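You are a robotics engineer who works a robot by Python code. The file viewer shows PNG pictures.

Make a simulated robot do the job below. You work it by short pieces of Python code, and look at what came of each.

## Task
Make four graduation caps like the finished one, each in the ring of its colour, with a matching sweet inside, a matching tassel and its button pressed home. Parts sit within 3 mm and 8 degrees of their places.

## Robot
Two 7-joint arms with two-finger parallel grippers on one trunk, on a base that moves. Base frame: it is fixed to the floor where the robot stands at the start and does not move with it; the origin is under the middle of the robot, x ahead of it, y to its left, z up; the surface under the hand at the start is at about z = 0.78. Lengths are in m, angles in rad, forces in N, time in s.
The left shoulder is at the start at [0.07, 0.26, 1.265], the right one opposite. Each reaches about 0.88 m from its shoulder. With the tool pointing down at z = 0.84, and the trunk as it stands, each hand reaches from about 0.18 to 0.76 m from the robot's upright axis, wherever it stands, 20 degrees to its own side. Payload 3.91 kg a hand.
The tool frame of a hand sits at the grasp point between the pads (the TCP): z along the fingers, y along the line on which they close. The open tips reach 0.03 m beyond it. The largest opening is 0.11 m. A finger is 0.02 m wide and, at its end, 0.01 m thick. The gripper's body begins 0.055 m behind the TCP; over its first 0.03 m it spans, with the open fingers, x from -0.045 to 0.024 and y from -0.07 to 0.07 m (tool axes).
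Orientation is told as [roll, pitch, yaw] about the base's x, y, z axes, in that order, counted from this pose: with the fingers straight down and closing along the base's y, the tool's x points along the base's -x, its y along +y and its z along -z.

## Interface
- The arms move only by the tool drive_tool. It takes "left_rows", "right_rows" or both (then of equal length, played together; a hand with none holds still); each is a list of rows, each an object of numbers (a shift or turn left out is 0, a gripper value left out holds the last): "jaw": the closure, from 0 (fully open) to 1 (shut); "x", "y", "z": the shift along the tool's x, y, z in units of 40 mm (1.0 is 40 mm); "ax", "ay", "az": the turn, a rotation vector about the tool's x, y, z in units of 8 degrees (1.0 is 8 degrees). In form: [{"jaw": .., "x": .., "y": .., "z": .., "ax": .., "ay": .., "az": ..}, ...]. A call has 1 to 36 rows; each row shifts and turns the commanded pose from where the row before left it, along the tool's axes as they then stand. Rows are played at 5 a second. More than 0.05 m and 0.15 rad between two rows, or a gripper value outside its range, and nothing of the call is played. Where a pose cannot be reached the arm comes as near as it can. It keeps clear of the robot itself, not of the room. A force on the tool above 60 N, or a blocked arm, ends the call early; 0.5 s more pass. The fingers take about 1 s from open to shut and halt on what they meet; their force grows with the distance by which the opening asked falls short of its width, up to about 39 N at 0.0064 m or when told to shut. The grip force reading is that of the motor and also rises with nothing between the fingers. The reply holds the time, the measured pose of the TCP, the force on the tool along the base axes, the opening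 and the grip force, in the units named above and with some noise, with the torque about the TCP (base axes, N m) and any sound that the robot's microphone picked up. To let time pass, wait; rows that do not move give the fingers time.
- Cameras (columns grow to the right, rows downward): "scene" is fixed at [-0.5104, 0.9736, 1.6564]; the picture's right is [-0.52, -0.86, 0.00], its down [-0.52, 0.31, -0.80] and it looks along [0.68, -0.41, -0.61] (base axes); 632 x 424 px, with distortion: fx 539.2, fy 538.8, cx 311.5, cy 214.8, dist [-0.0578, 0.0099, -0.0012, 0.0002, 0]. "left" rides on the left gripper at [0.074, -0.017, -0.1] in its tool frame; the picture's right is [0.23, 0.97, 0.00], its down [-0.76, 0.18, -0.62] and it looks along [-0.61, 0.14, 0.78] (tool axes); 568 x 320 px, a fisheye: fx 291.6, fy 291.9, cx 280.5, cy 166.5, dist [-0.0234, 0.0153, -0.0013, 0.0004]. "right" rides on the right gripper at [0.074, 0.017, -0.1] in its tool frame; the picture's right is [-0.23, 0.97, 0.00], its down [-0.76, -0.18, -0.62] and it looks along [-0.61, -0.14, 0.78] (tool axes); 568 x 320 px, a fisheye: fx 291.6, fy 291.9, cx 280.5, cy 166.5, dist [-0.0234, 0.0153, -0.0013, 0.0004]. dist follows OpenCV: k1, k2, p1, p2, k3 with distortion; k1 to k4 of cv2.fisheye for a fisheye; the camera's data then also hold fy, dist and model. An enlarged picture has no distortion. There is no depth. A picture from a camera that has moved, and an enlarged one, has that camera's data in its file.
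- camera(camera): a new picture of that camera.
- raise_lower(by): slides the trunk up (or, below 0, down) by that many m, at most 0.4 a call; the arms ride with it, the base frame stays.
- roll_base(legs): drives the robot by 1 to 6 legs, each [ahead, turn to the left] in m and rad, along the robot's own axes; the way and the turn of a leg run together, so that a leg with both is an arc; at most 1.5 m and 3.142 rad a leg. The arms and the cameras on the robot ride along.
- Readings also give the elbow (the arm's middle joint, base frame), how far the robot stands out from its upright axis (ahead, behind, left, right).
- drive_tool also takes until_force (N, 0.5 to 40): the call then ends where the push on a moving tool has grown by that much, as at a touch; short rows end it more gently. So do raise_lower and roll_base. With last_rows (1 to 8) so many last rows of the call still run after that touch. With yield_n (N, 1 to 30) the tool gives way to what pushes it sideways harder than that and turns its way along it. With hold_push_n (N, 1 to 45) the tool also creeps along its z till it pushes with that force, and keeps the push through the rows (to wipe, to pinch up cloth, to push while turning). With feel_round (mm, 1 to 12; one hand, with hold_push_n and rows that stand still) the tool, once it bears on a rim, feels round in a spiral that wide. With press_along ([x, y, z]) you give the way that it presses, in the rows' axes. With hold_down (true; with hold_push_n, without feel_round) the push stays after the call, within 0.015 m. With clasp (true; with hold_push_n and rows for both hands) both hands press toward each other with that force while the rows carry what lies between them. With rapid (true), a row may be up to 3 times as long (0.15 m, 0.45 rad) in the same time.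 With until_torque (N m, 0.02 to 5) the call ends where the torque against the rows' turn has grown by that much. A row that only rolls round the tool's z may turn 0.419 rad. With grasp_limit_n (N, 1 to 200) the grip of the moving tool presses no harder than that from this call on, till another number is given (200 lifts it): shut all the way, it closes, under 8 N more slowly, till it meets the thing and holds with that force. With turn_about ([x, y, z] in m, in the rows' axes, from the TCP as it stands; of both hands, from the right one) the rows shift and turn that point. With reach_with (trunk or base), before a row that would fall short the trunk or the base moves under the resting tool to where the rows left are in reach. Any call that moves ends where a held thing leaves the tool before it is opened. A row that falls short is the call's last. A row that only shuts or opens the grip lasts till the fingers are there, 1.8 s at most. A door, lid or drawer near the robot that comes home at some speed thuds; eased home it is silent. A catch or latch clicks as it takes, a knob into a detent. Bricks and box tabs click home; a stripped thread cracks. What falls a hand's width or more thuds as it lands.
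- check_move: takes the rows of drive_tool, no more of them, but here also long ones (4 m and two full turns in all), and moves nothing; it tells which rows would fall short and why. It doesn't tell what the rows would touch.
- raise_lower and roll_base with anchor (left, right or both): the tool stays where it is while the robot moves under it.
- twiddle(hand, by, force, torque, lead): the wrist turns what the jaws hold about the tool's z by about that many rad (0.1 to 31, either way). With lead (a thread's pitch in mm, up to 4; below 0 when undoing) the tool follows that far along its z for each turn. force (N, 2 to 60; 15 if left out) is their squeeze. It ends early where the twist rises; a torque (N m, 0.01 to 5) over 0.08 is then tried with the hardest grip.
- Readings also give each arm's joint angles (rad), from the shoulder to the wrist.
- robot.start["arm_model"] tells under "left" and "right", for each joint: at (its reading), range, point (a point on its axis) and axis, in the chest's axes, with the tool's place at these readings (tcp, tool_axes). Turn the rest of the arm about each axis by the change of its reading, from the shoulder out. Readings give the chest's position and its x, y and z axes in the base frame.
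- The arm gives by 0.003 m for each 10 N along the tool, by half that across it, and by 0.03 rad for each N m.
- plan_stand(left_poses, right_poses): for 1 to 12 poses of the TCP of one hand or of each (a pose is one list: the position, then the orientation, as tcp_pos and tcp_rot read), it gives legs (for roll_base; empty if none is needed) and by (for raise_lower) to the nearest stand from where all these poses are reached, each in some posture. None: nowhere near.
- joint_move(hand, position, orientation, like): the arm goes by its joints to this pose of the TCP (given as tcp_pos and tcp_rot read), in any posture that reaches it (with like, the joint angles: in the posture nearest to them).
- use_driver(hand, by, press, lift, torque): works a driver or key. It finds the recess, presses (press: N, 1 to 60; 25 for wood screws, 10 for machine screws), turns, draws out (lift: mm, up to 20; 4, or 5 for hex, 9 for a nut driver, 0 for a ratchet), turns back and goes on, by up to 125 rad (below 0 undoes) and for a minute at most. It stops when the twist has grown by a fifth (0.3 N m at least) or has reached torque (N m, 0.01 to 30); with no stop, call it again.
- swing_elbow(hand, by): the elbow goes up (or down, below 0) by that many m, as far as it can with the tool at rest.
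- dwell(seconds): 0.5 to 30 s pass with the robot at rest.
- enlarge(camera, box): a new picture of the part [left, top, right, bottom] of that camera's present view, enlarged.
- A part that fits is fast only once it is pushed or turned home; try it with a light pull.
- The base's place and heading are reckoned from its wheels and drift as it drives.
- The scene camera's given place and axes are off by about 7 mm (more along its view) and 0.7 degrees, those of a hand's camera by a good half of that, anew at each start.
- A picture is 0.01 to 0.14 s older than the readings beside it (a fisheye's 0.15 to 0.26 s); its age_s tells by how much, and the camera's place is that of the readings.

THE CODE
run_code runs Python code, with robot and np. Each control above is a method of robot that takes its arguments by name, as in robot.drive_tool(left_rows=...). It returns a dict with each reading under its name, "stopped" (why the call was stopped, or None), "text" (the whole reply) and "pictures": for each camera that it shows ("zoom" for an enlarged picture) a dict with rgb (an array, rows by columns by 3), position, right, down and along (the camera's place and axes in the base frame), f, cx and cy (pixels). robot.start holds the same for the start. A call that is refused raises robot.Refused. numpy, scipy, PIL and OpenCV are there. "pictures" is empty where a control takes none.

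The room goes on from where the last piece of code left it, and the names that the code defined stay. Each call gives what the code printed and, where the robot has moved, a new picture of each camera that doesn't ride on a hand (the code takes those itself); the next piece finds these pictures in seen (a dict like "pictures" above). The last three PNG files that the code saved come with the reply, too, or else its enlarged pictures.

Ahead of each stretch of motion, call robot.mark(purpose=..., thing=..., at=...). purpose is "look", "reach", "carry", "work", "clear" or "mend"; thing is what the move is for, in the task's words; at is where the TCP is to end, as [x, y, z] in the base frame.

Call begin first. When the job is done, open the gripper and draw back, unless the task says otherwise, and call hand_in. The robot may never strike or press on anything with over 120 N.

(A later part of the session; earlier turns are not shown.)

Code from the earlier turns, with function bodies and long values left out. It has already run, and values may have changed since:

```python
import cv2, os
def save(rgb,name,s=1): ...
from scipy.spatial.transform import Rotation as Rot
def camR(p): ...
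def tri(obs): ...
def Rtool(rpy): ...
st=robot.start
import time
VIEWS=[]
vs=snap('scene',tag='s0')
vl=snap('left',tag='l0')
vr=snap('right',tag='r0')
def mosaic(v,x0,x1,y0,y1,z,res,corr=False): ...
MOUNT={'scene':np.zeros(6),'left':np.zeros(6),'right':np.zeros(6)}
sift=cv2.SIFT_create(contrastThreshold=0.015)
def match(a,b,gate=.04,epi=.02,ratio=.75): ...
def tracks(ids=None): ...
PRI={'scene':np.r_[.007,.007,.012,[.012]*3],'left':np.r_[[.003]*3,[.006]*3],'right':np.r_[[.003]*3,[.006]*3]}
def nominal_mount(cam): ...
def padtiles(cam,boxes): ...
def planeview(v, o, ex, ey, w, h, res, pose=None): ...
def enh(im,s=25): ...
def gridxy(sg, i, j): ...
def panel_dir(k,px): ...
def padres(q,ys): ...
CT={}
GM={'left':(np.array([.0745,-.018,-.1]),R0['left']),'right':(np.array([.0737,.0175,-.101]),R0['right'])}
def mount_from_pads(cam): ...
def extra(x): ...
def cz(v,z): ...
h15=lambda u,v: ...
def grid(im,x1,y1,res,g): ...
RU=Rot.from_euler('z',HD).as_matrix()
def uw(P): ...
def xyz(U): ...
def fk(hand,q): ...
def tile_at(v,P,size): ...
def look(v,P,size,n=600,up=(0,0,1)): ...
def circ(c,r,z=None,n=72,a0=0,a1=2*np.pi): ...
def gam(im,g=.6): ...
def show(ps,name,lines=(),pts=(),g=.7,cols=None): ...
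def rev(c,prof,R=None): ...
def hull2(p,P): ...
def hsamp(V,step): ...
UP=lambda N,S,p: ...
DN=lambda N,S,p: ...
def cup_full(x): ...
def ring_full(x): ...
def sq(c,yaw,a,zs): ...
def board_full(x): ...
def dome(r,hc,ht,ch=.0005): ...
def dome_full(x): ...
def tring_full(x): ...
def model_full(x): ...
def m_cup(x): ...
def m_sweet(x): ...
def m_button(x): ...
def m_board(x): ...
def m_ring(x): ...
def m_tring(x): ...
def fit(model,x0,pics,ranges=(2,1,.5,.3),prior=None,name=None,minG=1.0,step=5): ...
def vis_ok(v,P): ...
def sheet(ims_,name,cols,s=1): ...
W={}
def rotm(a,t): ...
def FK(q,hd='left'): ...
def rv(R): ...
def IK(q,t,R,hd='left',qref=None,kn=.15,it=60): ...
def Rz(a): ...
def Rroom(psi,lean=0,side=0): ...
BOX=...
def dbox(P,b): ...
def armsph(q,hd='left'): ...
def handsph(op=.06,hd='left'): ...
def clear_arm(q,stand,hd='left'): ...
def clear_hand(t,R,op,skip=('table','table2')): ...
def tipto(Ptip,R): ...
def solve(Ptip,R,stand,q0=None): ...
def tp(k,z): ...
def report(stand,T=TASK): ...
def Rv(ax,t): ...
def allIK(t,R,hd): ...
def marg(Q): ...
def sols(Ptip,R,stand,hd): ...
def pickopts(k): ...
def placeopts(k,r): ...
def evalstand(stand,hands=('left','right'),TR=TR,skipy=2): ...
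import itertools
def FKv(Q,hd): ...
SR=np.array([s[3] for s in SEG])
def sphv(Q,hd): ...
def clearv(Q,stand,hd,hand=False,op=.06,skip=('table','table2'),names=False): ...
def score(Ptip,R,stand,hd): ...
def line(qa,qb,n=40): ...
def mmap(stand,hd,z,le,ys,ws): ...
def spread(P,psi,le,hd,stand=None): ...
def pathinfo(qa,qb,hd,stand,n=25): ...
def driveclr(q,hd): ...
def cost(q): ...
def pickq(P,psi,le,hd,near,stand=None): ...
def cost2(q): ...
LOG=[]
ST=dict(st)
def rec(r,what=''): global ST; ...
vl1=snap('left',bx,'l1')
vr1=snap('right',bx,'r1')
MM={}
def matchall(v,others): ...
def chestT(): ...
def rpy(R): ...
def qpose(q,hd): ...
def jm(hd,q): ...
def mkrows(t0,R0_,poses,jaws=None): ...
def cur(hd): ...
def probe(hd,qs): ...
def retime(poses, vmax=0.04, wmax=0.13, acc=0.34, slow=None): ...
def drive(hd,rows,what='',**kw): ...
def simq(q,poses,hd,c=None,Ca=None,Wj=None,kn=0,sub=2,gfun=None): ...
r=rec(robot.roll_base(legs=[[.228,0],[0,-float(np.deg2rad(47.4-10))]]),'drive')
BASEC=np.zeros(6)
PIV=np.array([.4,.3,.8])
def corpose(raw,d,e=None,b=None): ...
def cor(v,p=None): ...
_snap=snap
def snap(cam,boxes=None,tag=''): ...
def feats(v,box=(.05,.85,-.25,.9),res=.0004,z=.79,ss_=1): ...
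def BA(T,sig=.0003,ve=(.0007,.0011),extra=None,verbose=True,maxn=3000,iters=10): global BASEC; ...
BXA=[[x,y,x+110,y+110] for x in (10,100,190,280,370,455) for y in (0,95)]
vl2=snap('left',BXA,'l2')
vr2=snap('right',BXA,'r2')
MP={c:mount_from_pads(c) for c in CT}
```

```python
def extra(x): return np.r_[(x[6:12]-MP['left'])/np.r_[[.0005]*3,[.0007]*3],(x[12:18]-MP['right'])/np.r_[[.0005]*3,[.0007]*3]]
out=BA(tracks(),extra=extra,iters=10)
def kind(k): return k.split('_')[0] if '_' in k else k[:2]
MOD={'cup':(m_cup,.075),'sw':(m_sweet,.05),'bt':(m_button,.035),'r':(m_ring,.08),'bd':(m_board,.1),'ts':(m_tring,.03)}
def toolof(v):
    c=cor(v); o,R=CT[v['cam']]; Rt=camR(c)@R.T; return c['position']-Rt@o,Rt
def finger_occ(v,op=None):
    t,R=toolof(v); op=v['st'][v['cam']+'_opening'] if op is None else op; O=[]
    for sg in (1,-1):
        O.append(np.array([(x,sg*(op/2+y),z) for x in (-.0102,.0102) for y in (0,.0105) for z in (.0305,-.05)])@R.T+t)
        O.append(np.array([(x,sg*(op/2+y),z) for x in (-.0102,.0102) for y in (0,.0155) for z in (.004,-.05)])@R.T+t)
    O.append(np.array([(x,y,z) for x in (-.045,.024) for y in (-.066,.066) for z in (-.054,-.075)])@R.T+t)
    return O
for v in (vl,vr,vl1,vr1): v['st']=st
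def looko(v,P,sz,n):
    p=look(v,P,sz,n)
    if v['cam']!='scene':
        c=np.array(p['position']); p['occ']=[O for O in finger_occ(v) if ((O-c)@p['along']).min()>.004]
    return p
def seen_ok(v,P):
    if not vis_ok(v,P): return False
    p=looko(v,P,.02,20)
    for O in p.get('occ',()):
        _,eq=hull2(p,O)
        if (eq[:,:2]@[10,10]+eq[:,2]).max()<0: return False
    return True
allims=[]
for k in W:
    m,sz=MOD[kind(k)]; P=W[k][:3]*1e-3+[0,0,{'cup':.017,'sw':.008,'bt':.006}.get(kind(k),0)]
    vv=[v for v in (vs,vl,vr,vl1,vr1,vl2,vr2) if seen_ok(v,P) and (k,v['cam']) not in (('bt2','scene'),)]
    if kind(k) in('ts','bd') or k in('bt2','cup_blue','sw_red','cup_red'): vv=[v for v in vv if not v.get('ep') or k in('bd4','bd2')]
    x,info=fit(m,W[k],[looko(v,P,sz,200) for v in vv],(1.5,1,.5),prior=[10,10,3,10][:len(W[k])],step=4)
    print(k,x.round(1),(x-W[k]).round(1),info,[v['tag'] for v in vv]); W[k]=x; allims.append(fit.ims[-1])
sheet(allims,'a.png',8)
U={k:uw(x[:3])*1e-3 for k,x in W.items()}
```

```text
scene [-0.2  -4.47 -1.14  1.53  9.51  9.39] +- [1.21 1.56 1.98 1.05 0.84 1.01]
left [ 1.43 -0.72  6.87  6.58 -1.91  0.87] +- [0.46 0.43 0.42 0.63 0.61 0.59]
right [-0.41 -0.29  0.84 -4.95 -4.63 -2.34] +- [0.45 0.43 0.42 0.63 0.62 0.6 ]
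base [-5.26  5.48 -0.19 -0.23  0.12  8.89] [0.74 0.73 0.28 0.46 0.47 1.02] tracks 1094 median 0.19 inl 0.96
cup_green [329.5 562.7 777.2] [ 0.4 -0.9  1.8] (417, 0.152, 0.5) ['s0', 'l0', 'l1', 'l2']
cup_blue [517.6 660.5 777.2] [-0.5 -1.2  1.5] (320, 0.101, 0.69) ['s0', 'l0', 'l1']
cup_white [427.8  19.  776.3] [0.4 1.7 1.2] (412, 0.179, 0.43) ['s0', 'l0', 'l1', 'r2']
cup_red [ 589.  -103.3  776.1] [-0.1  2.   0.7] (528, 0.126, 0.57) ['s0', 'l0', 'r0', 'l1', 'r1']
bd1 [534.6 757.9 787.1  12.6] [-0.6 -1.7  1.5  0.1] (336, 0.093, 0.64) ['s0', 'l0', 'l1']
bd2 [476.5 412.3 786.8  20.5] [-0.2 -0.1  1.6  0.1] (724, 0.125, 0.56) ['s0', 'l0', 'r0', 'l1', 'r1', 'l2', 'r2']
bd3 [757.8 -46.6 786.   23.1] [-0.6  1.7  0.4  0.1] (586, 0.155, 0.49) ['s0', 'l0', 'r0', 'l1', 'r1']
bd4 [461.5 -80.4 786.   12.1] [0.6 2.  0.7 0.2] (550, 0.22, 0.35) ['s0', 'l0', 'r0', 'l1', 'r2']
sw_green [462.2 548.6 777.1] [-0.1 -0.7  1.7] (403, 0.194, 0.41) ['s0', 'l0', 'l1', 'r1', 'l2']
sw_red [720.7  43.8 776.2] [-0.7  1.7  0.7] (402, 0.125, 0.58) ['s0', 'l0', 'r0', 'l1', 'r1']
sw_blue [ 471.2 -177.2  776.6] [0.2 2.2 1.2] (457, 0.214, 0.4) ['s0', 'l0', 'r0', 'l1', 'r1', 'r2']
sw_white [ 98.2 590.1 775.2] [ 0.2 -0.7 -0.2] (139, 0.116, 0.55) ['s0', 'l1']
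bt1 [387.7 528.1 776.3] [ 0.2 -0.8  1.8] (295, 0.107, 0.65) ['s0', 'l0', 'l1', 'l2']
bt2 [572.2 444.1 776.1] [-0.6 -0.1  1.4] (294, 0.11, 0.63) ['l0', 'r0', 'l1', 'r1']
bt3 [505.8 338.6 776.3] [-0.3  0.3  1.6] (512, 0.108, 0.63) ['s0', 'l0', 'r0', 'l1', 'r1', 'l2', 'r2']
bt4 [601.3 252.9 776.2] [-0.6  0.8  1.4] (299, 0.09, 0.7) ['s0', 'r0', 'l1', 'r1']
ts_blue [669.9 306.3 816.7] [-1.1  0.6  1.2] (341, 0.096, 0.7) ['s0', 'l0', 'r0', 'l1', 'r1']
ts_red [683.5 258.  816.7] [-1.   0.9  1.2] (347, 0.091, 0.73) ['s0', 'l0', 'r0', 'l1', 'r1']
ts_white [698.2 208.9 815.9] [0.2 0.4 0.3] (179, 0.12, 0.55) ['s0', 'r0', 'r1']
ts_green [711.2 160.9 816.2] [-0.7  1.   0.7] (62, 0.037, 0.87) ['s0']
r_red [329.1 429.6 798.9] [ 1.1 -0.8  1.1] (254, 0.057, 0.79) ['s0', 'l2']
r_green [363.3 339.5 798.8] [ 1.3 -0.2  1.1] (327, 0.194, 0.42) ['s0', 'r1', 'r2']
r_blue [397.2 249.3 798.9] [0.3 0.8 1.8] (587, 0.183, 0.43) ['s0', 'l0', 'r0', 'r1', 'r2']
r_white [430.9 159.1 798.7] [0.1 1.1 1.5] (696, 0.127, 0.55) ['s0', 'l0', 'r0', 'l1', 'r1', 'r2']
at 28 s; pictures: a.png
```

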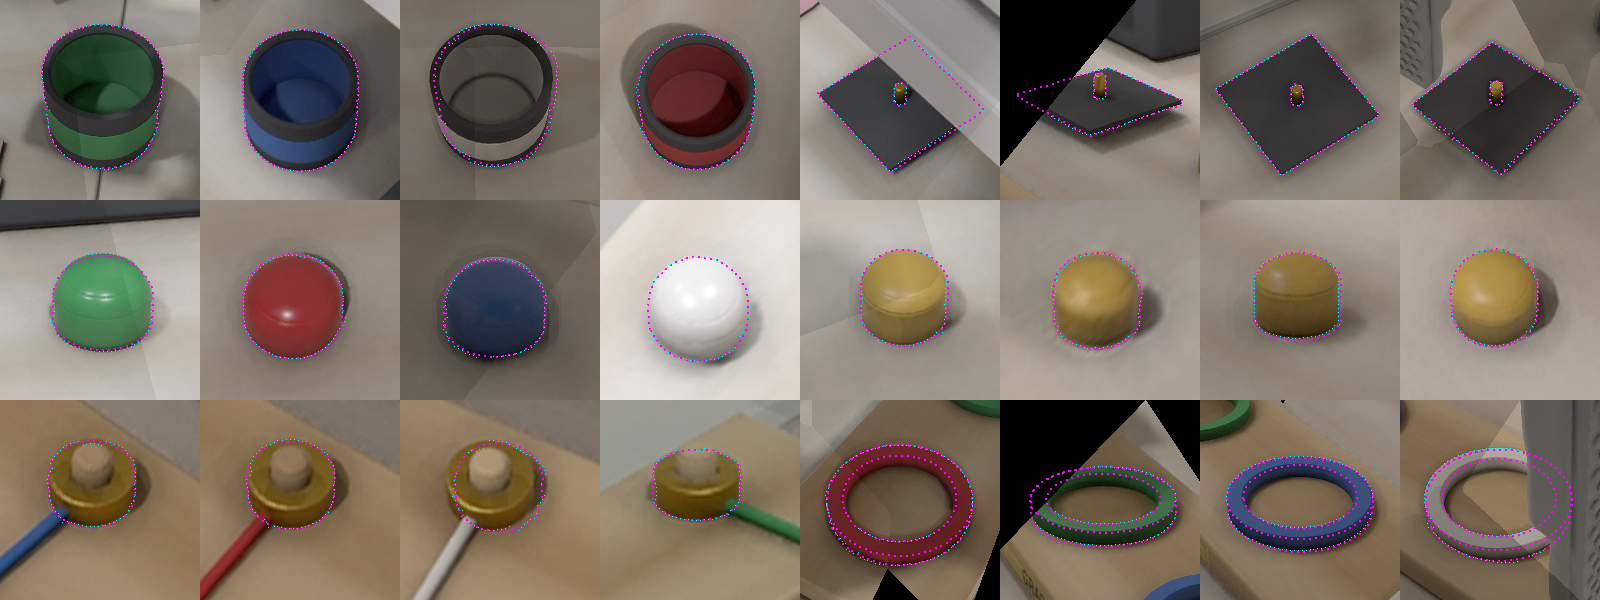

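```python
ZT=.7765
def b2r(t,R):
    Rb=Rot.from_rotvec(BASEC[3:]).as_matrix(); return RU.T@(Rb@(np.array(t)-PIV)+PIV+BASEC[:3]),RU.T@Rb@R
def r2b(t,R=np.eye(3)):
    Rb=Rot.from_rotvec(BASEC[3:]).as_matrix(); return Rb.T@(RU@np.array(t)-PIV-BASEC[:3])+PIV,Rb.T@RU@R
def getstand():
    c,Ca=b2r(*chestT()); return (c[0],c[1],np.rad2deg(np.arctan2(Ca[1,0],Ca[0,0])),c[2])
STAND=getstand(); print(STAND)
def toolnow(hd):
    t1,R1=cur(hd); c=ST['cam'][hd]; go,gR=GM[hd]; R2=camR(c)@gR.T; t2=c['position']-R1@go
    return b2r((t1+t2)/2,Rot.from_matrix(np.array([R1,R2])).mean().as_matrix())
def angles(R):
    e=Rot.from_matrix(R@np.diag([-1,1,-1.])).as_euler('xyz',degrees=True); return e[2],-e[1],e[0]
def tipnow(hd):
    t,R=toolnow(hd); a=angles(R); return np.r_[t+.03*R[:,2],a[0],a[1],a[2]]
print(tipnow('left'),tipnow('right'))
OB={}
for k in U:
    kd=kind(k); c=U[k][:2]
    if kd=='cup': OB[k]=('c',c,.0213,ZT+.0342)
    if kd=='sw': OB[k]=('c',c,.0126,ZT+.0165)
    if kd=='bt': OB[k]=('c',c,.0077,ZT+.0122)
    if kd=='r': OB[k]=('c',c,.0291,.7987)
    if kd=='bd': OB[k]=('b',c,(.0292,.0292,W[k][3]-15.6),ZT+.0097); OB[k+'peg']=('c',c,.003,ZT+.022)
    if kd=='ts': OB[k]=('c',c,.0065,.826)
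OB['model']=('c',uw([.41,.6277,0])[:2],.045,.831); OB['note']=('b',uw([.606,.378,0])[:2],(.043,.031,17),.788); OB['brooch']=('c',uw([.583,.148,0])[:2],.04,.793)
OB['conf']=('c',uw([.603,.045,0])[:2],.028,.79); OB['flower']=('c',uw([.541,.245,0])[:2],.03,.797); OB['stand']=('b',np.array([.712,.039]),(.028,.101,0),.8167)
OB['tray']=('b',(U['r_red'][:2]+U['r_white'][:2])/2,(.042,.196,5),.7927)
def dob(P,o):
    d=P[...,:2]-o[1]
    if o[0]=='c': dh=np.linalg.norm(d,axis=-1)-o[2]
    else:
        d=np.abs(d@Rz(o[2][2])[:2,:2])-o[2][:2]; dh=np.linalg.norm(np.maximum(d,0),axis=-1)+np.minimum(d.max(-1),0)
    dz=P[...,2]-o[3]; return np.where((dh<0)&(dz<0),np.maximum(dh,dz),np.hypot(np.maximum(dh,0),np.maximum(dz,0)))
def pose6(c): 
    R=Rroom(c[3],c[4],c[5] if len(c)>5 else 0); return tipto(c[:3],R),R
def curve(ctrl,rad=.05,step=.002):
    C=np.array([np.r_[c,np.zeros(6-len(c))] for c in ctrl],float); wv=np.array([1,1,1,.0015,.0015,.0015]); L=np.linalg.norm(np.diff(C,axis=0)*wv,axis=1)
    rads=np.broadcast_to(rad,len(C)); out=[C[0]]; last=C[0]
    def seg(a,b):
        n=max(1,int(np.linalg.norm((b-a)*wv)/step)); return [a+(b-a)*s for s in np.linspace(0,1,n+1)[1:]]
    for i in range(1,len(C)-1):
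        fa=min(rads[i]/L[i-1],.5 if i>1 else .75); fb=min(rads[i]/L[i],.5 if i<len(C)-2 else .75)
        a=C[i]+(C[i-1]-C[i])*fa; b=C[i]+(C[i+1]-C[i])*fb
        if np.linalg.norm(a-last)>1e-6: out+=seg(last,a)
        n=max(3,int((fa*L[i-1]+fb*L[i])/step)); out+=[(1-s)**2*a+2*s*(1-s)*C[i]+s*s*b for s in np.linspace(0,1,n+1)[1:]]; last=b
    return np.array(out+seg(last,C[-1]))
def check(hd,poses,q,ops,held=None,ign=(),verbose=True,other=None):
    c=np.array([STAND[0],STAND[1],STAND[3]]); Q,e=simq(q,poses,hd,c,Rz(STAND[2]))
    m=marg(Q); d=clearv(Q,STAND,hd,names=True); ka=min(d,key=lambda k:d[k].min()); best=(9,'');bo=(9,'');bh=(9,'')
    ops=np.broadcast_to(ops,len(poses))
    for i,(t,R) in enumerate(poses):
        Hs=handsph(ops[i],hd); P=Hs[:,:3]@R.T+t
        for k,b in BOX.items():
            if k[:5]!='table': best=min(best,(float((dbox(P,b)-Hs[:,3]).min().round(3)),k,i))
        for k,o in OB.items():
            if k not in ign: bo=min(bo,(float((dob(P,o)-Hs[:,3]).min().round(3)),k,i))
        if held is not None:
            P=held@R.T+t
            for k,o in OB.items():
                if k not in ign: bh=min(bh,(float(dob(P,o).min().round(3)),k,i))
            for k in('box','card','backwall','rightwall'): bh=min(bh,(float(dbox(P,BOX[k]).min().round(3)),k,i))
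    oh='left' if hd=='right' else 'right'; qo=np.array(ST[oh+'_joint angles']) if other is None else other
    def allsph(Q,h_):
        S,T,R=sphv(Q,h_); hp=np.array([(0,0,0,.045),(0,.045,-.07,.05),(0,-.045,-.07,.05),(.08,0,-.11,.04)]); return np.concatenate([S,np.einsum('nij,kj->nki',R,hp[:,:3])+T[:,None]],1),np.r_[SR,hp[:,3]]
    Sa,ra=allsph(Q,hd); So,ro=allsph(qo,oh); da=(np.linalg.norm(Sa[:,:,None]-So[0][None,None],axis=-1)-ra[None,:,None]-ro[None,None]).min()
    j=np.unravel_index(np.argmin(m),m.shape); dq=np.abs(np.diff(np.vstack([q,Q]),axis=0)).max()
    res=dict(Q=Q,e=e.max(),m=m.min(),arm=d[ka].min(),hand=best[0],obj=bo[0],held=bh[0],other=da,dq=dq)
    if verbose: print('  n %d e %.4f marg %.2f (j%d@%d) dq %.2f arm %.3f %s hand %s obj %s held %s other %.2f q %s'%(len(poses),e.max(),m.min(),j[1]+1,j[0],dq,d[ka].min(),ka,best,bo,bh if held is not None else '',da,Q[-1].round(2)))
    return res
GR={'cup':dict(zt=.014,zc=.024,op=.064,r=.0213,h=.0342),'sw':dict(zt=.002,zc=.006,op=.044,r=.0126,h=.0165),'bt':dict(zt=.0015,zc=.005,op=.032,r=.0077,h=.0122),
    'bd':dict(zt=.002,zc=.0087,op=.076,r=.041,h=.0097),'ts':dict(zt=.001,zc=.0035,op=.028,r=.0065,h=.005)}
def gpose(kd,base,psi,le,dz=0,dx=0):
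    # base: centre of the part's underside (room). returns tip control point
    g=GR[kd]; th=np.deg2rad(le); zt=g['zt']+(0 if kd=='cup' else .01*np.sin(th)); f=Rz(psi)[:,0]
    return np.r_[np.array(base)+f*((g['zc']-zt)*np.tan(th)+dx)+[0,0,zt+dz],psi,le]
def heldpts(kd,le,dx=0):
    g=GR[kd]; t,R=pose6(gpose(kd,(0,0,0),0,le,dx=dx))
    P=sq(np.zeros(3),0,.0292,(0,.0097)) if kd=='bd' else rev((0,0,0),[(g['r'],0),(g['r'],g['h'])])[::4]
    if kd=='ts': P=np.vstack([P,rev((-.039,0,0),[(.006,-.034),(.006,0)])[::12]])
    return (P-t)@R
def upc(c,dz,du=0,dw=0): return np.array(c,float)+np.r_[du,dw,dz,np.zeros(len(c)-3)]
def atz(c,z): c=np.array(c,float); c[2]=z; return c
def plan(ctrl,rad=.05,**kw):
    D=curve(ctrl,rad); return retime([pose6(c) for c in D],**kw)
ZR=.7927
def B_(k,z=None): return np.r_[U[k][:2],ZT if z is None else z]
q=np.array(ST['left_joint angles'])
for psi0 in (0,-20):
  for psi1 in (-30,-15):
    print(psi0,psi1)
    g=gpose('cup',B_('cup_green'),psi0,15); r1=check('left',plan([tipnow('left'),upc(g,.03),g]),q,.064,ign=('cup_green',))
    p=gpose('cup',B_('r_green',ZR),psi1,15); r2=check('left',plan([g,atz(g,.845),atz(p,.845),p]),r1['Q'][-1],.042,heldpts('cup',15),ign=('cup_green','r_green','tray'))
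```

```text
(np.float64(0.1487777750703807), np.float64(0.16992024647138626), np.float64(10.63138189269387), np.float64(1.3892668887400834))
[ 0.4513  0.4564  0.8601  0.5648 14.9012  0.1195] [ 0.419  -0.0949  0.8467  5.414   6.7513 -0.3919]
0 -30
  n 5 e 0.0000 marg 0.32 (j2@4) dq 0.09 arm 0.060 self hand (0.117, 'card', 4) obj (0.028, 'bt1', 4) held  other 0.36 q [-0.25 -0.08 -0.09  1.88  0.35 -1.36 -0.48]
  n 10 e 0.0000 marg 0.34 (j2@0) dq 0.17 arm 0.066 self hand (0.114, 'shelf', 2) obj (0.035, 'bt1', 0) held (0.032, 'r_red', 4) other 0.16 q [-0.05  0.13 -0.98  1.83  0.29 -1.44 -0.01]
0 -15
  n 5 e 0.0000 marg 0.32 (j2@4) dq 0.09 arm 0.060 self hand (0.117, 'card', 4) obj (0.028, 'bt1', 4) held  other 0.36 q [-0.25 -0.08 -0.09  1.88  0.35 -1.36 -0.48]
  n 10 e 0.0000 marg 0.34 (j2@0) dq 0.21 arm 0.066 self hand (0.114, 'shelf', 2) obj (0.035, 'bt1', 0) held (0.032, 'r_red', 4) other 0.15 q [ 0.08  0.19 -1.2   1.82  0.37 -1.48  0.39]
-20 -30
  n 6 e 0.0000 marg 0.14 (j2@5) dq 0.22 arm 0.021 self hand (0.118, 'card', 5) obj (0.025, 'model', 4) held  other 0.31 q [-0.21 -0.26  0.16  1.87  0.24 -1.42 -1.02]
  n 10 e 0.0000 marg 0.16 (j2@0) dq 0.20 arm 0.025 self hand (0.111, 'shelf', 2) obj (0.03, 'model', 0) held (0.032, 'r_red', 4) other 0.16 q [-0.05  0.13 -0.98  1.83  0.29 -1.44 -0.01]
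-20 -15
  n 6 e 0.0000 marg 0.14 (j2@5) dq 0.22 arm 0.021 self hand (0.118, 'card', 5) obj (0.025, 'model', 4) held  other 0.31 q [-0.21 -0.26  0.16  1.87  0.24 -1.42 -1.02]
  n 10 e 0.0000 marg 0.16 (j2@0) dq 0.27 arm 0.025 self hand (0.111, 'shelf', 2) obj (0.03, 'model', 0) held (0.032, 'r_red', 4) other 0.15 q [ 0.08  0.19 -1.2   1.82  0.38 -1.48  0.39]
at 28 s; pictures: none, as the robot has not moved
```

```python
import copy
TRAY=np.rad2deg(np.arctan2(U['r_white'][0]-U['r_red'][0],U['r_red'][1]-U['r_white'][1])); BY={k:W[k][3]-15.6 for k in W if k.startswith('bd')}; print(TRAY,BY)
ZCUP=ZR+.0342; ZBD=ZCUP+.002
def pickbase(k): return B_(k,.8167 if kind(k)=='ts' else ZT)
def placebase(k,c): return B_('r_'+c,{'cup':ZR,'sw':ZCUP-.001,'bd':ZBD-.0097,'ts':ZBD,'bt':ZBD+.0053}[kind(k)])
def after(k,c,OB):
    kd=kind(k); p=U['r_'+c][:2]; OB.pop(k,None); OB.pop(k+'peg',None)
    if kd=='cup': OB['C'+c]=('c',p,.0213,ZCUP)
    if kd=='bd': OB['B'+c]=('b',p,(.0292,.0292,TRAY),ZBD); OB['P'+c]=('c',p,.003,ZBD+.0123)
    if kd=='ts': OB['T'+c]=('b',p-Rz(TRAY)[:2,0]*.02,(.026,.006,TRAY),ZBD+.004)
    if kd=='bt': OB['P'+c]=('c',p,.0077,ZBD+.0176)
def own(k,c): return (k,k+'peg','r_'+c,'C'+c,'B'+c,'P'+c,'T'+c)+(('tray',) if kind(k)=='cup' else ())+(('stand',) if kind(k)=='ts' else ())
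VIA={'cup_blue':[(.60,.52,.845)],'bd1':[(.62,.58,.815),(.50,.56,.83),(.42,.42,.855)],'sw_white':[],'bt2':[(.58,.25,.83)]}
ZUP={'cup_blue':.842,'bd1':.81,'sw_green':.82,'bt2':.81,'bd3':.83,'sw_red':.82,'sw_blue':.83,'cup_red':.84,'bd4':.835,'cup_white':.835,'sw_white':.83,'bd2':.83}
def route(a,b,za,zb,vias=()):
    pts=[atz(a,za)]+[np.r_[v,0,0] for v in vias]+[atz(b,zb)]; pts=[np.r_[p,np.zeros(6-len(p))] for p in pts]
    s=np.r_[0,np.cumsum(np.linalg.norm(np.diff(np.array(pts)[:,:3],axis=0),axis=1))]; s/=s[-1]
    for p,f in zip(pts[1:-1],s[1:-1]): p[3:]=pts[0][3:]*(1-f)+pts[-1][3:]*f
    return ([a] if abs(a[2]-za)>1e-3 else [])+pts+([b] if abs(b[2]-zb)>1e-3 else [])
ZC={'cup':.858,'sw':.858,'bd':.862,'ts':.885,'bt':.865}
def legs(prev,k,c,p0,le,p1,zprev=.86):
    kd=kind(k); g=gpose(kd,pickbase(k),p0,le); p=gpose(kd,placebase(k,c),p1,le); zu=ZUP.get(k,.86 if kd=='ts' else .83); v=VIA.get(k,[])
    return route(prev,g,max(zprev,prev[2]),zu,v[::-1]),route(g,p,zu+(.005 if kd=='ts' else 0),ZC[kd],v),g,p
def pen(r): return 1e3*r['e']+40*max(0,.25-r['m'])**1.5+100*max(0,.035-r['arm'])+150*max(0,.015-r['hand'])+100*max(0,.01-r['obj'])+100*max(0,.008-r['held'])+30*max(0,.02-r['other'])
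def cands(k,hd):
    kd=kind(k); sg=1 if hd=='right' else -1
    les={'cup':(10,20),'sw':(10,20),'bd':(10,20),'ts':(10,),'bt':(0,10)}[kd]
    if k in('cup_blue','bd1'): les=(25,)
    if k=='sw_green': les=(20,)
    p0s={'bd':[BY.get(k,0)+a for a in (-90,0,90)],'ts':[0]}.get(kd,[-80,-60,-40,-20,0,20,40,60,80])
    p1s={'bd':[TRAY,TRAY+90*sg],'ts':[TRAY]}.get(kd,[sg*a for a in (-10,15,40,65)])
    return [(a,l,b) for l in les for a in p0s for b in p1s if clear_hand(*pose6(gpose(kd,pickbase(k),a,l)),GR[kd]['op'])[0]>.01]
def search(hd,prev,q,k,c,qo,cs=None,top=1):
    kd=kind(k); out=[]; memo={}
    for p0,le,p1 in cs or cands(k,hd):
        a,b,g,p=legs(prev,k,c,p0,le,p1)
        if (p0,le) not in memo: memo[p0,le]=check(hd,plan(a,vmax=.06,wmax=.2),q,GR[kd]['op'],ign=own(k,search.pc),verbose=False,other=qo)
        r1=memo[p0,le]; c1=pen(r1)+abs(p0-prev[3])/90+np.abs(r1['Q'][-1]-q).sum()*.15
        if out and c1>min(o[0] for o in out): continue
        r2=check(hd,plan(b,vmax=.06,wmax=.2),r1['Q'][-1],2*min(GR[kd]['r'],.0292),heldpts(kd,le),ign=own(k,c),verbose=False,other=qo)
        out.append((c1+pen(r2)+abs(p1-p0)/90+np.abs(r2['Q'][-1]-r1['Q'][-1]).sum()*.15+le*.005,(p0,le,p1),r1,r2,p))
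    return sorted(out,key=lambda o:o[0])[0]
search.pc='x'
def fmt(r): return 'e%.3f m%.2f arm%.3f h%.3f o%.3f hl%.3f ot%.2f'%(r['e'],r['m'],r['arm'],r['hand'],r['obj'],min(r['held'],.99),r['other'])
OB0=copy.deepcopy(OB)
SIM={'left':[tipnow('left'),np.array(ST['left_joint angles']),'x'],'right':[tipnow('right'),np.array(ST['right_joint angles']),'x']}
def dry(seq):
    for hd,k,c in seq:
        oh='left' if hd=='right' else 'right'; search.pc=SIM[hd][2]
        o=search(hd,SIM[hd][0],SIM[hd][1],k,c,SIM[oh][1]); print(hd[0],k,c,'%.2f'%o[0],np.round(o[1]),fmt(o[2]),'|',fmt(o[3]),o[3]['Q'][-1].round(2))
        SIM[hd]=[o[4],o[3]['Q'][-1],c]; after(k,c,OB)
def drygo(hd,pose,z=.86,vias=()):
    r=check(hd,plan(route(SIM[hd][0],pose,z,pose[2],vias)),SIM[hd][1],.05,ign=own('xx',SIM[hd][2]),other=SIM['left' if hd=='right' else 'right'][1]); SIM[hd]=[pose,r['Q'][-1],'x']
t0=time.time()
dry([('left','cup_green','green'),('left','cup_blue','blue'),('left','sw_green','green')])
for psi,le in ((-30,10),(0,10),(30,10),(-30,0),(0,0),(30,0),(-60,10)):
    print(psi,le,end=''); check('left',plan(route(SIM['left'][0],gpose('sw',pickbase('sw_white'),psi,le),.86,.83)),SIM['left'][1],.044,ign=own('sw_white','green'))
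print(time.time()-t0)
```

```text
5.02242612059571 {'bd1': np.float64(-2.9701301504487745), 'bd2': np.float64(4.908921790967037), 'bd3': np.float64(7.46956036678913), 'bd4': np.float64(-3.5444884172895854)}
l cup_green green 0.68 [  0  10 -15] e0.000 m0.40 arm0.080 h0.106 o0.029 hl0.990 ot0.36 | e0.000 m0.31 arm0.087 h0.102 o0.036 hl0.032 ot0.14 [ 0.05  0.13 -1.08  1.79  0.3  -1.56  0.34]
l cup_blue blue 12.30 [-20  25  10] e0.000 m0.13 arm0.019 h0.020 o0.010 hl0.990 ot0.14 | e0.000 m0.05 arm0.009 h0.025 o0.010 hl-0.001 ot0.04 [ 0.35 -0.15 -1.87  1.39  1.29 -1.53  0.56]
l sw_green green 7.92 [  0  20 -40] e0.000 m0.00 arm0.023 h0.018 o0.007 hl0.990 ot0.04 | e0.000 m0.28 arm0.050 h0.018 o0.017 hl0.020 ot0.17 [-0.19  0.06 -0.83  1.94  0.43 -1.4  -0.51]
-30 10  n 13 e 0.0000 marg 0.00 (j2@12) dq 0.36 arm -0.003 self hand (0.142, 'shelf', 0) obj (0.045, 'tray', 0) held  other 0.17 q [-0.19 -0.4   0.78  2.    1.26 -1.61 -2.81]
0 10  n 13 e 0.0172 marg 0.03 (j2@12) dq 0.55 arm -0.004 self hand (0.142, 'shelf', 0) obj (0.045, 'tray', 0) held  other 0.17 q [-0.23 -0.37  0.68  2.04  1.38 -1.57 -2.32]
30 10  n 14 e 0.0277 marg 0.05 (j5@13) dq 1.42 arm 0.002 self hand (0.142, 'shelf', 0) obj (0.045, 'tray', 0) held  other 0.17 q [-0.31 -0.34  0.47  2.09  1.42 -1.46 -1.65]
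-30 0  n 13 e 0.0000 marg 0.23 (j2@12) dq 0.28 arm 0.042 self hand (0.142, 'shelf', 0) obj (0.045, 'tray', 0) held  other 0.17 q [-0.44 -0.17  0.25  2.02  1.11 -1.52 -2.12]
0 0  n 13 e 0.0000 marg 0.00 (j5@12) dq 0.31 arm 0.062 self hand (0.142, 'shelf', 0) obj (0.045, 'tray', 0) held  other 0.17 q [-0.42 -0.08  0.13  1.99  1.46 -1.55 -1.8 ]
30 0  n 14 e 0.0000 marg 0.00 (j5@13) dq 0.34 arm 0.062 self hand (0.142, 'shelf', 0) obj (0.045, 'tray', 0) held  other 0.17 q [-0.42 -0.08  0.13  1.99  1.46 -1.55 -1.28]
-60 10  n 13 e 0.0000 marg 0.06 (j2@12) dq 0.31 arm 0.007 self hand (0.142, 'shelf', 0) obj (0.045, 'tray', 0) held  other 0.17 q [-0.28 -0.34  0.67  2.    0.91 -1.67 -2.88]
3.4599244594573975
at 28 s; pictures: none, as the robot has not moved
```

```python
def reset_sim():
    global SIM
    OB.clear(); OB.update(copy.deepcopy(OB0))
    SIM={'left':[tipnow('left'),np.array(ST['left_joint angles']),'x'],'right':[tipnow('right'),np.array(ST['right_joint angles']),'x']}
def table(hd,k,c,cs,n=8):
    kd=kind(k); prev,q,pc=SIM[hd]; qo=SIM['left' if hd=='right' else 'right'][1]; out=[]; memo={}
    for p0,le,p1 in cs:
        a,b,g,p=legs(prev,k,c,p0,le,p1)
        if (p0,le) not in memo: memo[p0,le]=check(hd,plan(a,vmax=.06,wmax=.2),q,GR[kd]['op'],ign=own(k,pc),verbose=False,other=qo)
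        r1=memo[p0,le]
        if pen(r1)>12: continue
        r2=check(hd,plan(b,vmax=.06,wmax=.2),r1['Q'][-1],2*min(GR[kd]['r'],.0292),heldpts(kd,le),ign=own(k,c),verbose=False,other=qo)
        out.append((pen(r1)+pen(r2)+(abs(p0-prev[3])+abs(p1-p0))/90+(np.abs(r1['Q'][-1]-q).sum()+np.abs(r2['Q'][-1]-r1['Q'][-1]).sum())*.15+abs(le)*.005,(p0,le,p1),r1,r2,p))
    out.sort(key=lambda o:o[0])
    for o in out[:n]: print(hd[0],k,c,'%.2f'%o[0],np.round(o[1]),fmt(o[2]),o[2]['Q'][-1].round(1),'|',fmt(o[3]),o[3]['Q'][-1].round(1))
    return out
def commit(hd,k,c,o): SIM[hd]=[o[4],o[3]['Q'][-1],c]; after(k,c,OB)
reset_sim(); GR['cup'].update(zt=.017,zc=.025)
OB0['model']=('b',uw([.41,.6277,0])[:2],(.03,.03,35.5),.8135); OB0['modelb']=('c',uw([.41,.6277,0])[:2],.008,.831); OB0['modelt']=('c',uw([.4345,.6578,0])[:2],.012,.817); reset_sim()
VIA['cup_blue']=[(.60,.515,.85)]; ZUP['cup_blue']=.845
o=table('left','cup_green','green',list(itertools.product((0,15),(10,15),(-30,-15,0))),3); commit('left','cup_green','green',o[0])
o=table('left','cup_blue','blue',list(itertools.product((-40,-25,-10,0,10,25),(20,25,30),(-60,-40,-20,0))))
```

```text
l cup_green green 0.58 [ 0 10  0] e0.000 m0.41 arm0.082 h0.106 o0.030 hl0.990 ot0.36 [-0.2  0.  -0.2  1.9  0.4 -1.5 -0.4] | e0.000 m0.28 arm0.088 h0.102 o0.037 hl0.029 ot0.14 [ 0.1  0.1 -1.2  1.8  0.4 -1.6  0.7]
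l cup_green green 0.67 [  0  10 -15] e0.000 m0.41 arm0.082 h0.106 o0.030 hl0.990 ot0.36 [-0.2  0.  -0.2  1.9  0.4 -1.5 -0.4] | e0.000 m0.31 arm0.088 h0.102 o0.037 hl0.029 ot0.14 [ 0.   0.1 -1.1  1.8  0.3 -1.6  0.3]
l cup_green green 0.77 [  0  10 -30] e0.000 m0.41 arm0.082 h0.106 o0.030 hl0.990 ot0.36 [-0.2  0.  -0.2  1.9  0.4 -1.5 -0.4] | e0.000 m0.32 arm0.088 h0.102 o0.038 hl0.029 ot0.15 [-0.   0.1 -1.   1.8  0.2 -1.6  0. ]
l cup_blue blue 4.03 [ 10  30 -20] e0.000 m0.28 arm0.033 h0.004 o0.019 hl0.990 ot0.14 [ 0.2 -0.1 -0.   1.4  0.2 -1.  -0.2] | e0.000 m0.23 arm0.041 h0.018 o0.015 hl0.003 ot0.06 [-0.1 -0.1 -1.2  1.6  0.9 -1.  -0.3]
l cup_blue blue 4.41 [ 25  30 -40] e0.000 m0.28 arm0.030 h0.004 o0.017 hl0.990 ot0.14 [ 0.2  0.  -0.3  1.3  0.4 -1.1  0.2] | e0.000 m0.45 arm0.041 h0.017 o0.015 hl0.003 ot0.08 [-0.1  0.1 -1.1  1.7  0.3 -1.1 -0.1]
l cup_blue blue 4.58 [ 10  30 -40] e0.000 m0.28 arm0.033 h0.004 o0.019 hl0.990 ot0.14 [ 0.2 -0.1 -0.   1.4  0.2 -1.  -0.2] | e0.000 m0.19 arm0.036 h0.018 o0.016 hl0.003 ot0.08 [-0.2 -0.  -0.9  1.7  0.4 -1.1 -0.4]
l cup_blue blue 4.72 [ 25  30 -60] e0.000 m0.28 arm0.030 h0.004 o0.017 hl0.990 ot0.14 [ 0.2  0.  -0.3  1.3  0.4 -1.1  0.2] | e0.000 m0.30 arm0.041 h0.018 o0.016 hl0.003 ot0.10 [-0.2 -0.1 -0.7  1.7 -0.3 -1.2 -0.3]
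l cup_blue blue 4.83 [10 25  0] e0.000 m0.28 arm0.021 h0.009 o0.019 hl0.990 ot0.14 [ 0.2 -0.1 -0.   1.3  0.2 -1.1 -0.2] | e0.000 m0.30 arm0.029 h0.017 o0.016 hl0.004 ot0.04 [ 0.4 -0.1 -1.8  1.5  1.  -1.5  0.7]
l cup_blue blue 4.94 [ 0 25  0] e0.000 m0.23 arm0.021 h0.010 o0.020 hl0.990 ot0.14 [ 0.2 -0.2  0.2  1.3  0.1 -1.1 -0.5] | e0.000 m0.21 arm0.029 h0.019 o0.016 hl0.004 ot0.04 [ 0.3 -0.1 -1.8  1.5  1.1 -1.5  0.5]
l cup_blue blue 4.99 [ 10  25 -20] e0.000 m0.28 arm0.021 h0.009 o0.019 hl0.990 ot0.14 [ 0.2 -0.1 -0.   1.3  0.2 -1.1 -0.2] | e0.000 m0.30 arm0.029 h0.018 o0.016 hl0.003 ot0.06 [ 0.2  0.  -1.5  1.6  0.7 -1.3  0.3]
l cup_blue blue 5.13 [ 10  25 -40] e0.000 m0.28 arm0.021 h0.009 o0.019 hl0.990 ot0.14 [ 0.2 -0.1 -0.   1.3  0.2 -1.1 -0.2] | e0.000 m0.24 arm0.029 h0.020 o0.016 hl0.003 ot0.08 [-0.   0.  -1.1  1.7  0.3 -1.2 -0.1]
at 28 s; pictures: none, as the robot has not moved
```

```python
GR['cup'].update(zt=.02,zc=.027)
prev,q,_=SIM['left']
for p0,le,p1 in ((10,25,-30),(15,25,-35),(0,25,-30),(10,22,-30)):
    g=gpose('cup',pickbase('cup_blue'),p0,le); p=gpose('cup',placebase('cup_blue','blue'),p1,le); print(p0,le,p1,g.round(3))
    a=[prev,atz(prev,.85),np.r_[.47,.50,.85,p0,le],np.r_[.58,.515,.84,p0,le],np.r_[g[0]-.012,g[1],.83,p0,le],g]
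    r1=check('left',plan(a),q,.06,ign=own('cup_blue','green'))
    b=[g,np.r_[g[0]-.005,g[1]+.005,.84,p0,le],np.r_[.61,.53,.847,p0,le],np.r_[.48,.52,.86,p0*.8,le],atz(p,.865),p]
    r2=check('left',plan(b,rad=[0,.02,.03,.06,.04,0]),r1['Q'][-1],.0426,heldpts('cup',le),ign=own('cup_blue','blue'))
```

```text
10 25 -30 [ 0.679  0.498  0.796 10.    25.   ]
  n 16 e 0.0000 marg 0.31 (j6@2) dq 0.37 arm 0.038 shelf hand (0.012, 'card', 15) obj (0.012, 'modelb', 10) held  other 0.14 q [ 0.21 -0.07 -0.05  1.35  0.17 -1.13 -0.14]
  n 19 e 0.0000 marg 0.19 (j2@6) dq 0.36 arm 0.027 shelf hand (0.021, 'card', 0) obj (0.016, 'modelb', 4) held (0.004, 'modelb', 4) other 0.07 q [ 0.15  0.08 -1.38  1.7   0.42 -1.28  0.27]
15 25 -35 [ 0.679  0.498  0.796 15.    25.   ]
  n 16 e 0.0000 marg 0.31 (j6@2) dq 0.33 arm 0.038 shelf hand (0.012, 'card', 15) obj (0.011, 'modelb', 10) held  other 0.14 q [ 0.22 -0.02 -0.15  1.35  0.2  -1.14  0.03]
  n 19 e 0.0000 marg 0.34 (j2@6) dq 0.31 arm 0.027 shelf hand (0.021, 'card', 0) obj (0.016, 'modelb', 4) held (0.004, 'modelb', 4) other 0.07 q [ 0.11  0.08 -1.29  1.71  0.28 -1.27  0.23]
0 25 -30 [ 0.679  0.497  0.796  0.    25.   ]
  n 16 e 0.0000 marg 0.05 (j2@8) dq 0.48 arm 0.003 self hand (0.013, 'card', 15) obj (0.015, 'modelb', 10) held  other 0.14 q [ 0.22 -0.09  0.08  1.36 -0.01 -1.14 -0.25]
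  n 19 e 0.0000 marg 0.00 (j2@6) dq 0.40 arm -0.005 self hand (0.022, 'card', 0) obj (0.016, 'modelb', 4) held (0.005, 'modelb', 4) other 0.07 q [ 0.31  0.12 -1.48  1.71 -0.03 -1.31  0.84]
10 22 -30 [ 0.679  0.497  0.796 10.    22.   ]
  n 16 e 0.0000 marg 0.28 (j2@15) dq 0.30 arm 0.032 shelf hand (0.015, 'box', 14) obj (0.013, 'modelb', 10) held  other 0.14 q [ 0.25 -0.12 -0.    1.32  0.29 -1.17 -0.3 ]
  n 19 e 0.0000 marg 0.28 (j2@6) dq 0.27 arm 0.022 shelf hand (0.022, 'shelf', 2) obj (0.016, 'modelb', 4) held (0.004, 'modelb', 4) other 0.07 q [ 0.17  0.07 -1.34  1.69  0.24 -1.35  0.42]
at 28 s; pictures: none, as the robot has not moved
```

```python
p0,le,p1=15,25,-35
g=gpose('cup',pickbase('cup_blue'),p0,le); p=gpose('cup',placebase('cup_blue','blue'),p1,le)
r1=check('left',plan([prev,atz(prev,.85),np.r_[.47,.50,.85,p0,le],np.r_[.58,.52,.843,p0,le],np.r_[g[0]-.012,g[1],.83,p0,le],g]),q,.06,ign=own('cup_blue','green'))
r2=check('left',plan([g,np.r_[g[0]-.005,g[1]+.008,.84,p0,le],np.r_[.61,.545,.847,p0,le],np.r_[.48,.53,.86,p0*.8,le],atz(p,.865),p],rad=[0,.02,.03,.06,.04,0]),r1['Q'][-1],.0426,heldpts('cup',le),ign=own('cup_blue','blue'))
SIM['left']=[p,r2['Q'][-1],'blue']; after('cup_blue','blue',OB)
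VIA['sw_green']=[(.545,.385,.825)]; ZUP['sw_green']=.8
o=table('left','sw_green','green',list(itertools.product((-15,0,15,30),(20,25),(-40,-20,0))),4); commit('left','sw_green','green',o[0])
for psi in (-40,-20,0,20,40,60):
  for le in (-10,0,10,20):
    r=check('left',plan(route(SIM['left'][0],gpose('sw',pickbase('sw_white'),psi,le),.85,.82)),SIM['left'][1],.044,ign=own('sw_white','green'),verbose=False)
    if r['m']>.1 and r['e']<1e-3: print(psi,le,fmt(r),r['Q'][-1].round(2))
```

```text
n 16 e 0.0000 marg 0.31 (j6@2) dq 0.33 arm 0.037 shelf hand (0.012, 'card', 15) obj (0.011, 'modelb', 10) held  other 0.14 q [ 0.22 -0.02 -0.15  1.35  0.2  -1.14  0.03]
  n 19 e 0.0000 marg 0.27 (j2@6) dq 0.32 arm 0.027 shelf hand (0.022, 'card', 0) obj (0.019, 'modelb', 4) held (0.01, 'modelt', 3) other 0.07 q [ 0.11  0.09 -1.29  1.71  0.27 -1.27  0.24]
l sw_green green 1.24 [-15  20 -40] e0.000 m0.30 arm0.058 h0.015 o0.017 hl0.990 ot0.07 [ 0.  -0.1 -0.1  1.6 -0.1 -1.3 -0.2] | e0.000 m0.29 arm0.055 h0.016 o0.028 hl0.033 ot0.17 [-0.2  0.1 -0.8  1.9 -0.1 -1.4  0. ]
l sw_green green 1.25 [-15  20 -20] e0.000 m0.30 arm0.058 h0.015 o0.017 hl0.990 ot0.07 [ 0.  -0.1 -0.1  1.6 -0.1 -1.3 -0.2] | e0.000 m0.32 arm0.061 h0.016 o0.028 hl0.033 ot0.15 [ 0.1  0.3 -1.3  1.9  0.3 -1.5  0.5]
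l sw_green green 1.27 [-15  25 -40] e0.000 m0.32 arm0.063 h0.019 o0.016 hl0.990 ot0.07 [-0.  -0.  -0.1  1.6 -0.2 -1.2 -0.1] | e0.000 m0.28 arm0.053 h0.019 o0.026 hl0.033 ot0.18 [-0.2  0.2 -0.7  2.  -0.1 -1.3  0. ]
l sw_green green 1.32 [ 0 20  0] e0.000 m0.41 arm0.066 h0.020 o0.017 hl0.990 ot0.07 [ 0.   0.  -0.3  1.6  0.1 -1.2  0. ] | e0.000 m0.38 arm0.072 h0.021 o0.026 hl0.033 ot0.14 [ 0.4  0.2 -1.7  1.9  0.6 -1.6  0.9]
-40 -10 e0.000 m0.30 arm0.089 h0.143 o0.042 hl0.990 ot0.17 [-0.58  0.1   0.1   2.03 -0.02 -1.57 -0.9 ]
-20 -10 e0.000 m0.27 arm0.095 h0.143 o0.042 hl0.990 ot0.17 [-0.54  0.05  0.13  2.02  0.16 -1.63 -0.79]
-20 20 e0.000 m0.14 arm0.027 h0.143 o0.041 hl0.990 ot0.17 [-0.67  0.09  0.57  1.98 -1.12 -0.79  0.16]
0 -10 e0.000 m0.25 arm0.086 h0.143 o0.042 hl0.990 ot0.17 [-0.51  0.02  0.15  2.    0.36 -1.67 -0.67]
0 0 e0.000 m0.11 arm0.014 h0.143 o0.042 hl0.990 ot0.17 [-0.46 -0.29  0.47  2.05  0.43 -1.5  -1.16]
0 20 e0.000 m0.27 arm0.099 h0.143 o0.041 hl0.990 ot0.17 [-0.84  0.48 -0.    2.05 -0.32 -0.77  0.51]
20 -10 e0.000 m0.22 arm0.080 h0.143 o0.043 hl0.990 ot0.17 [-0.48 -0.01  0.17  1.98  0.56 -1.71 -0.56]
20 0 e0.000 m0.14 arm0.022 h0.143 o0.043 hl0.990 ot0.17 [-0.46 -0.26  0.4   2.04  0.64 -1.51 -0.94]
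40 -10 e0.000 m0.19 arm0.075 h0.143 o0.043 hl0.990 ot0.17 [-0.45 -0.03  0.2   1.97  0.76 -1.73 -0.45]
40 0 e0.000 m0.18 arm0.031 h0.143 o0.042 hl0.990 ot0.17 [-0.46 -0.22  0.32  2.03  0.87 -1.51 -0.74]
40 10 e0.000 m0.26 arm0.070 h0.143 o0.042 hl0.990 ot0.17 [-0.69 -0.02  0.35  2.08 -0.49 -1.21  0.72]
60 -10 e0.000 m0.18 arm0.071 h0.143 o0.043 hl0.990 ot0.17 [-0.42 -0.05  0.23  1.95  0.97 -1.75 -0.34]
60 0 e0.000 m0.23 arm0.041 h0.143 o0.043 hl0.990 ot0.17 [-0.44 -0.17  0.25  2.02  1.1  -1.52 -0.54]
at 28 s; pictures: none, as the robot has not moved
```

```python
SIML=copy.deepcopy(SIM['left'])
drygo('left',gpose('sw',pickbase('sw_white'),0,20,dz=.04),.85)
t0=time.time()
def auto(hd,k,c,cs=None,n=2):
    o=table(hd,k,c,cs or cands(k,hd),n); 
    if o: commit(hd,k,c,o[0])
    else: print('NONE',k)
auto('right','cup_white','white',list(itertools.product((5,20),(7,15),(5,20,40))))
auto('right','cup_red','red',list(itertools.product((-40,-20,0,15),(10,20),(30,50,70))))
auto('right','sw_red','red',list(itertools.product((-20,0,20),(10,20),(30,50,70))))
auto('right','sw_blue','blue',list(itertools.product((-100,-85,-70,-55),(10,20),(-20,10,40))))
print(time.time()-t0)
```

```text
n 12 e 0.0000 marg 0.26 (j1@11) dq 0.21 arm 0.099 self hand (0.143, 'shelf', 0) obj (0.027, 'sw_white', 10) held  other 0.17 q [-0.89  0.53  0.04  2.19 -0.41 -0.84  0.63]
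r cup_white white 5.59 [5 7 5] e0.000 m0.11 arm0.012 h0.194 o0.034 hl0.990 ot0.35 [-0.5 -0.3  0.3  2.1  0.6 -1.4 -0.9] | e0.000 m0.21 arm0.035 h0.195 o0.039 hl0.046 ot0.36 [-0.3  0.3 -0.6  2.1  0.2 -1.6  0.5]
r cup_white white 5.67 [ 5  7 20] e0.000 m0.11 arm0.012 h0.194 o0.034 hl0.990 ot0.35 [-0.5 -0.3  0.3  2.1  0.6 -1.4 -0.9] | e0.000 m0.21 arm0.035 h0.194 o0.038 hl0.047 ot0.36 [-0.3  0.2 -0.5  2.1  0.2 -1.6  0.1]
r cup_red red 2.48 [15 10 30] e0.000 m0.27 arm0.047 h0.027 o0.034 hl0.990 ot0.37 [ 0.1 -0.1  0.9  1.7  0.7 -1.6 -1.6] | e0.000 m0.27 arm0.045 h0.027 o0.021 hl0.002 ot0.13 [ 0.2 -0.1 -1.2  1.5  0.2 -1.6  0.7]
r cup_red red 2.51 [ 0 10 30] e0.000 m0.28 arm0.056 h0.036 o0.034 hl0.990 ot0.37 [ 0.  -0.1  0.8  1.8  0.7 -1.6 -1.3] | e0.000 m0.27 arm0.045 h0.036 o0.021 hl0.002 ot0.13 [ 0.2 -0.1 -1.2  1.5  0.2 -1.6  0.7]
r sw_red red 1.40 [20 10 30] e0.000 m0.29 arm0.045 h0.027 o0.017 hl0.990 ot0.13 [ 0.2 -0.   0.5  1.4  0.  -1.4 -0.7] | e0.000 m0.29 arm0.045 h0.027 o0.016 hl0.020 ot0.13 [ 0.2 -0.1 -1.2  1.6  0.2 -1.6  0.7]
r sw_red red 1.54 [20 10 50] e0.000 m0.29 arm0.045 h0.027 o0.017 hl0.990 ot0.13 [ 0.2 -0.   0.5  1.4  0.  -1.4 -0.7] | e0.000 m0.31 arm0.046 h0.027 o0.017 hl0.020 ot0.13 [ 0.1 -0.1 -1.1  1.6  0.1 -1.6  0.3]
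r sw_blue blue 17.98 [-85  10  40] e0.000 m0.02 arm-0.017 h0.031 o0.019 hl0.990 ot0.13 [-0.1 -0.1  0.8  1.8  1.3 -1.4 -0.5] | e0.000 m0.08 arm0.021 h0.031 o0.024 hl0.020 ot0.29 [-0.1  0.3 -0.9  2.   0.3 -1.6  0.1]
r sw_blue blue 18.17 [-70  10  40] e0.000 m0.01 arm-0.010 h0.015 o0.019 hl0.990 ot0.13 [ 0.  -0.2  1.1  1.8  1.2 -1.4 -0.9] | e0.000 m0.01 arm0.032 h0.015 o0.024 hl0.020 ot0.29 [-0.1  0.3 -0.9  2.   0.4 -1.6  0. ]
4.885576963424683
at 28 s; pictures: none, as the robot has not moved
```

```python
def withmid(ctrl,off):
    C=[np.r_[c,np.zeros(6-len(c))] for c in ctrl]
    if off is None or not np.any(off): return C
    L=[np.linalg.norm(b[:2]-a[:2]) for a,b in zip(C[:-1],C[1:])]; i=int(np.argmax(L))
    m=(C[i]+C[i+1])/2; m[3:6]+=off[:3]
    if len(off)>3: m[0]+=off[3]*.001
    return C[:i+1]+[m]+C[i+1:]
def optleg(hd,q,ctrl,op,held=None,ign=(),other=None,n=40,scale=(20,8,8,0),rad=.05,seed=0,extra_=None):
    rs=np.random.RandomState(seed); best=None; sc=np.array(scale,float)
    for i in range(n):
        off=np.zeros(4) if i==0 else (best[1]*(i%2)+rs.randn(4)*sc*(.4 if i%2 else 1))
        C=withmid(ctrl,off); rr=rad if np.ndim(rad)==0 else .05
        r=check(hd,plan(C,rad=rr,vmax=.05,wmax=.16),q,op,held,ign,False,other)
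        cst=pen(r)+np.abs(np.diff(np.vstack([q,r['Q']]),axis=0)).sum()*.12+np.linalg.norm(off/[60,25,25,100])+(extra_(r) if extra_ else 0)
        if best is None or cst<best[0]: best=(cst,off,r,C)
        if i==0 and pen(r)<.05 and extra_ is None: break
    return best
def pen(r): return 1e3*r['e']+40*max(0,.22-r['m'])**1.5+100*max(0,.035-r['arm'])+150*max(0,.015-r['hand'])+100*max(0,.01-r['obj'])+100*max(0,.008-r['held'])+30*max(0,.02-r['other'])
def table2(hd,k,c,cs,n=3,N=30):
    kd=kind(k); prev,q,pc=SIM[hd]; qo=SIM['left' if hd=='right' else 'right'][1]; out=[]; memo={}
    for p0,le,p1 in cs:
        a,b,g,p=legs(prev,k,c,p0,le,p1)
        if (p0,le) not in memo: memo[p0,le]=optleg(hd,q,a,GR[kd]['op'],None,own(k,pc),qo,N)
        o1=memo[p0,le]
        if pen(o1[2])>4: continue
        o2=optleg(hd,o1[2]['Q'][-1],b,2*min(GR[kd]['r'],.0292),heldpts(kd,le),own(k,c),qo,N//2,scale=(15,4,4,0))
        out.append((o1[0]+o2[0]+(abs(p0-prev[3])+abs(p1-p0))/150+abs(le)*.005,(p0,le,p1),o1[2],o2[2],p,o1[1],o2[1]))
    out.sort(key=lambda o:o[0])
    for o in out[:n]: print(hd[0],k,c,'%.2f'%o[0],np.round(o[1]),o[5].round(0),fmt(o[2]),o[2]['Q'][-1].round(1),'|',o[6].round(0),fmt(o[3]),o[3]['Q'][-1].round(1))
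    return out
OB['sw_blue']=OB0['sw_blue']; SIM['right']=[gpose('sw',placebase('sw_red','red'),30,10),np.array([.2,-.1,-1.2,1.6,.2,-1.6,.7]),'red']
SIM['right'][1]=simq(SIM['right'][1],[pose6(SIM['right'][0])]*3,'right',np.array(STAND)[[0,1,3]],Rz(STAND[2]))[0][-1]
t0=time.time()
o=table2('right','sw_blue','blue',list(itertools.product((-100,-80,-60),(10,20,28),(-20,20))),6); print(time.time()-t0)
```

```text
r sw_blue blue 4.99 [-100   10  -20] [50. -8.  7.  0.] e0.000 m0.22 arm0.046 h0.026 o0.018 hl0.990 ot0.13 [-0.2 -0.   0.6  1.8  1.2 -1.5  0.2] | [-8. -5. -0.  0.] e0.000 m0.16 arm0.038 h0.026 o0.022 hl0.020 ot0.27 [ 0.1  0.3 -1.1  2.   0.2 -1.8  1.5]
r sw_blue blue 5.10 [-100   10   20] [50. -8.  7.  0.] e0.000 m0.22 arm0.046 h0.026 o0.018 hl0.990 ot0.13 [-0.2 -0.   0.6  1.8  1.2 -1.5  0.2] | [-8. -5. -0.  0.] e0.000 m0.17 arm0.044 h0.026 o0.022 hl0.019 ot0.28 [-0.   0.3 -1.   2.   0.2 -1.6  0.6]
r sw_blue blue 5.72 [-60  20 -20] [38. 12. 15.  0.] e0.000 m0.27 arm0.046 h0.021 o0.014 hl0.990 ot0.13 [-0.7  0.2  0.5  1.9 -0.3 -1.2  1.3] | [-8. -5. -0.  0.] e0.000 m0.11 arm0.046 h0.021 o0.020 hl0.018 ot0.25 [ 0.   0.2 -0.9  1.9 -0.9 -1.8  2.3]
r sw_blue blue 6.29 [-60  20  20] [38. 12. 15.  0.] e0.000 m0.27 arm0.046 h0.021 o0.014 hl0.990 ot0.13 [-0.7  0.2  0.5  1.9 -0.3 -1.2  1.3] | [28. -4.  4.  0.] e0.000 m0.11 arm0.062 h0.021 o0.023 hl0.017 ot0.28 [ 0.1  0.3 -0.9  2.  -1.2 -1.5  2. ]
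r sw_blue blue 6.87 [-80  10  20] [37. -8.  8.  0.] e0.000 m0.21 arm0.046 h0.026 o0.018 hl0.990 ot0.13 [-0.1 -0.2  0.9  1.8  1.1 -1.4 -0.4] | [13. -7.  2.  0.] e0.000 m0.07 arm0.052 h0.026 o0.024 hl0.019 ot0.28 [-0.   0.3 -1.   2.   0.3 -1.6  0.6]
r sw_blue blue 6.91 [-80  10 -20] [37. -8.  8.  0.] e0.000 m0.21 arm0.046 h0.026 o0.018 hl0.990 ot0.13 [-0.1 -0.2  0.9  1.8  1.1 -1.4 -0.4] | [22. -6.  3.  0.] e0.000 m0.07 arm0.052 h0.026 o0.023 hl0.020 ot0.27 [ 0.1  0.3 -1.1  2.   0.2 -1.8  1.5]
29.06964635848999
at 28 s; pictures: none, as the robot has not moved
```

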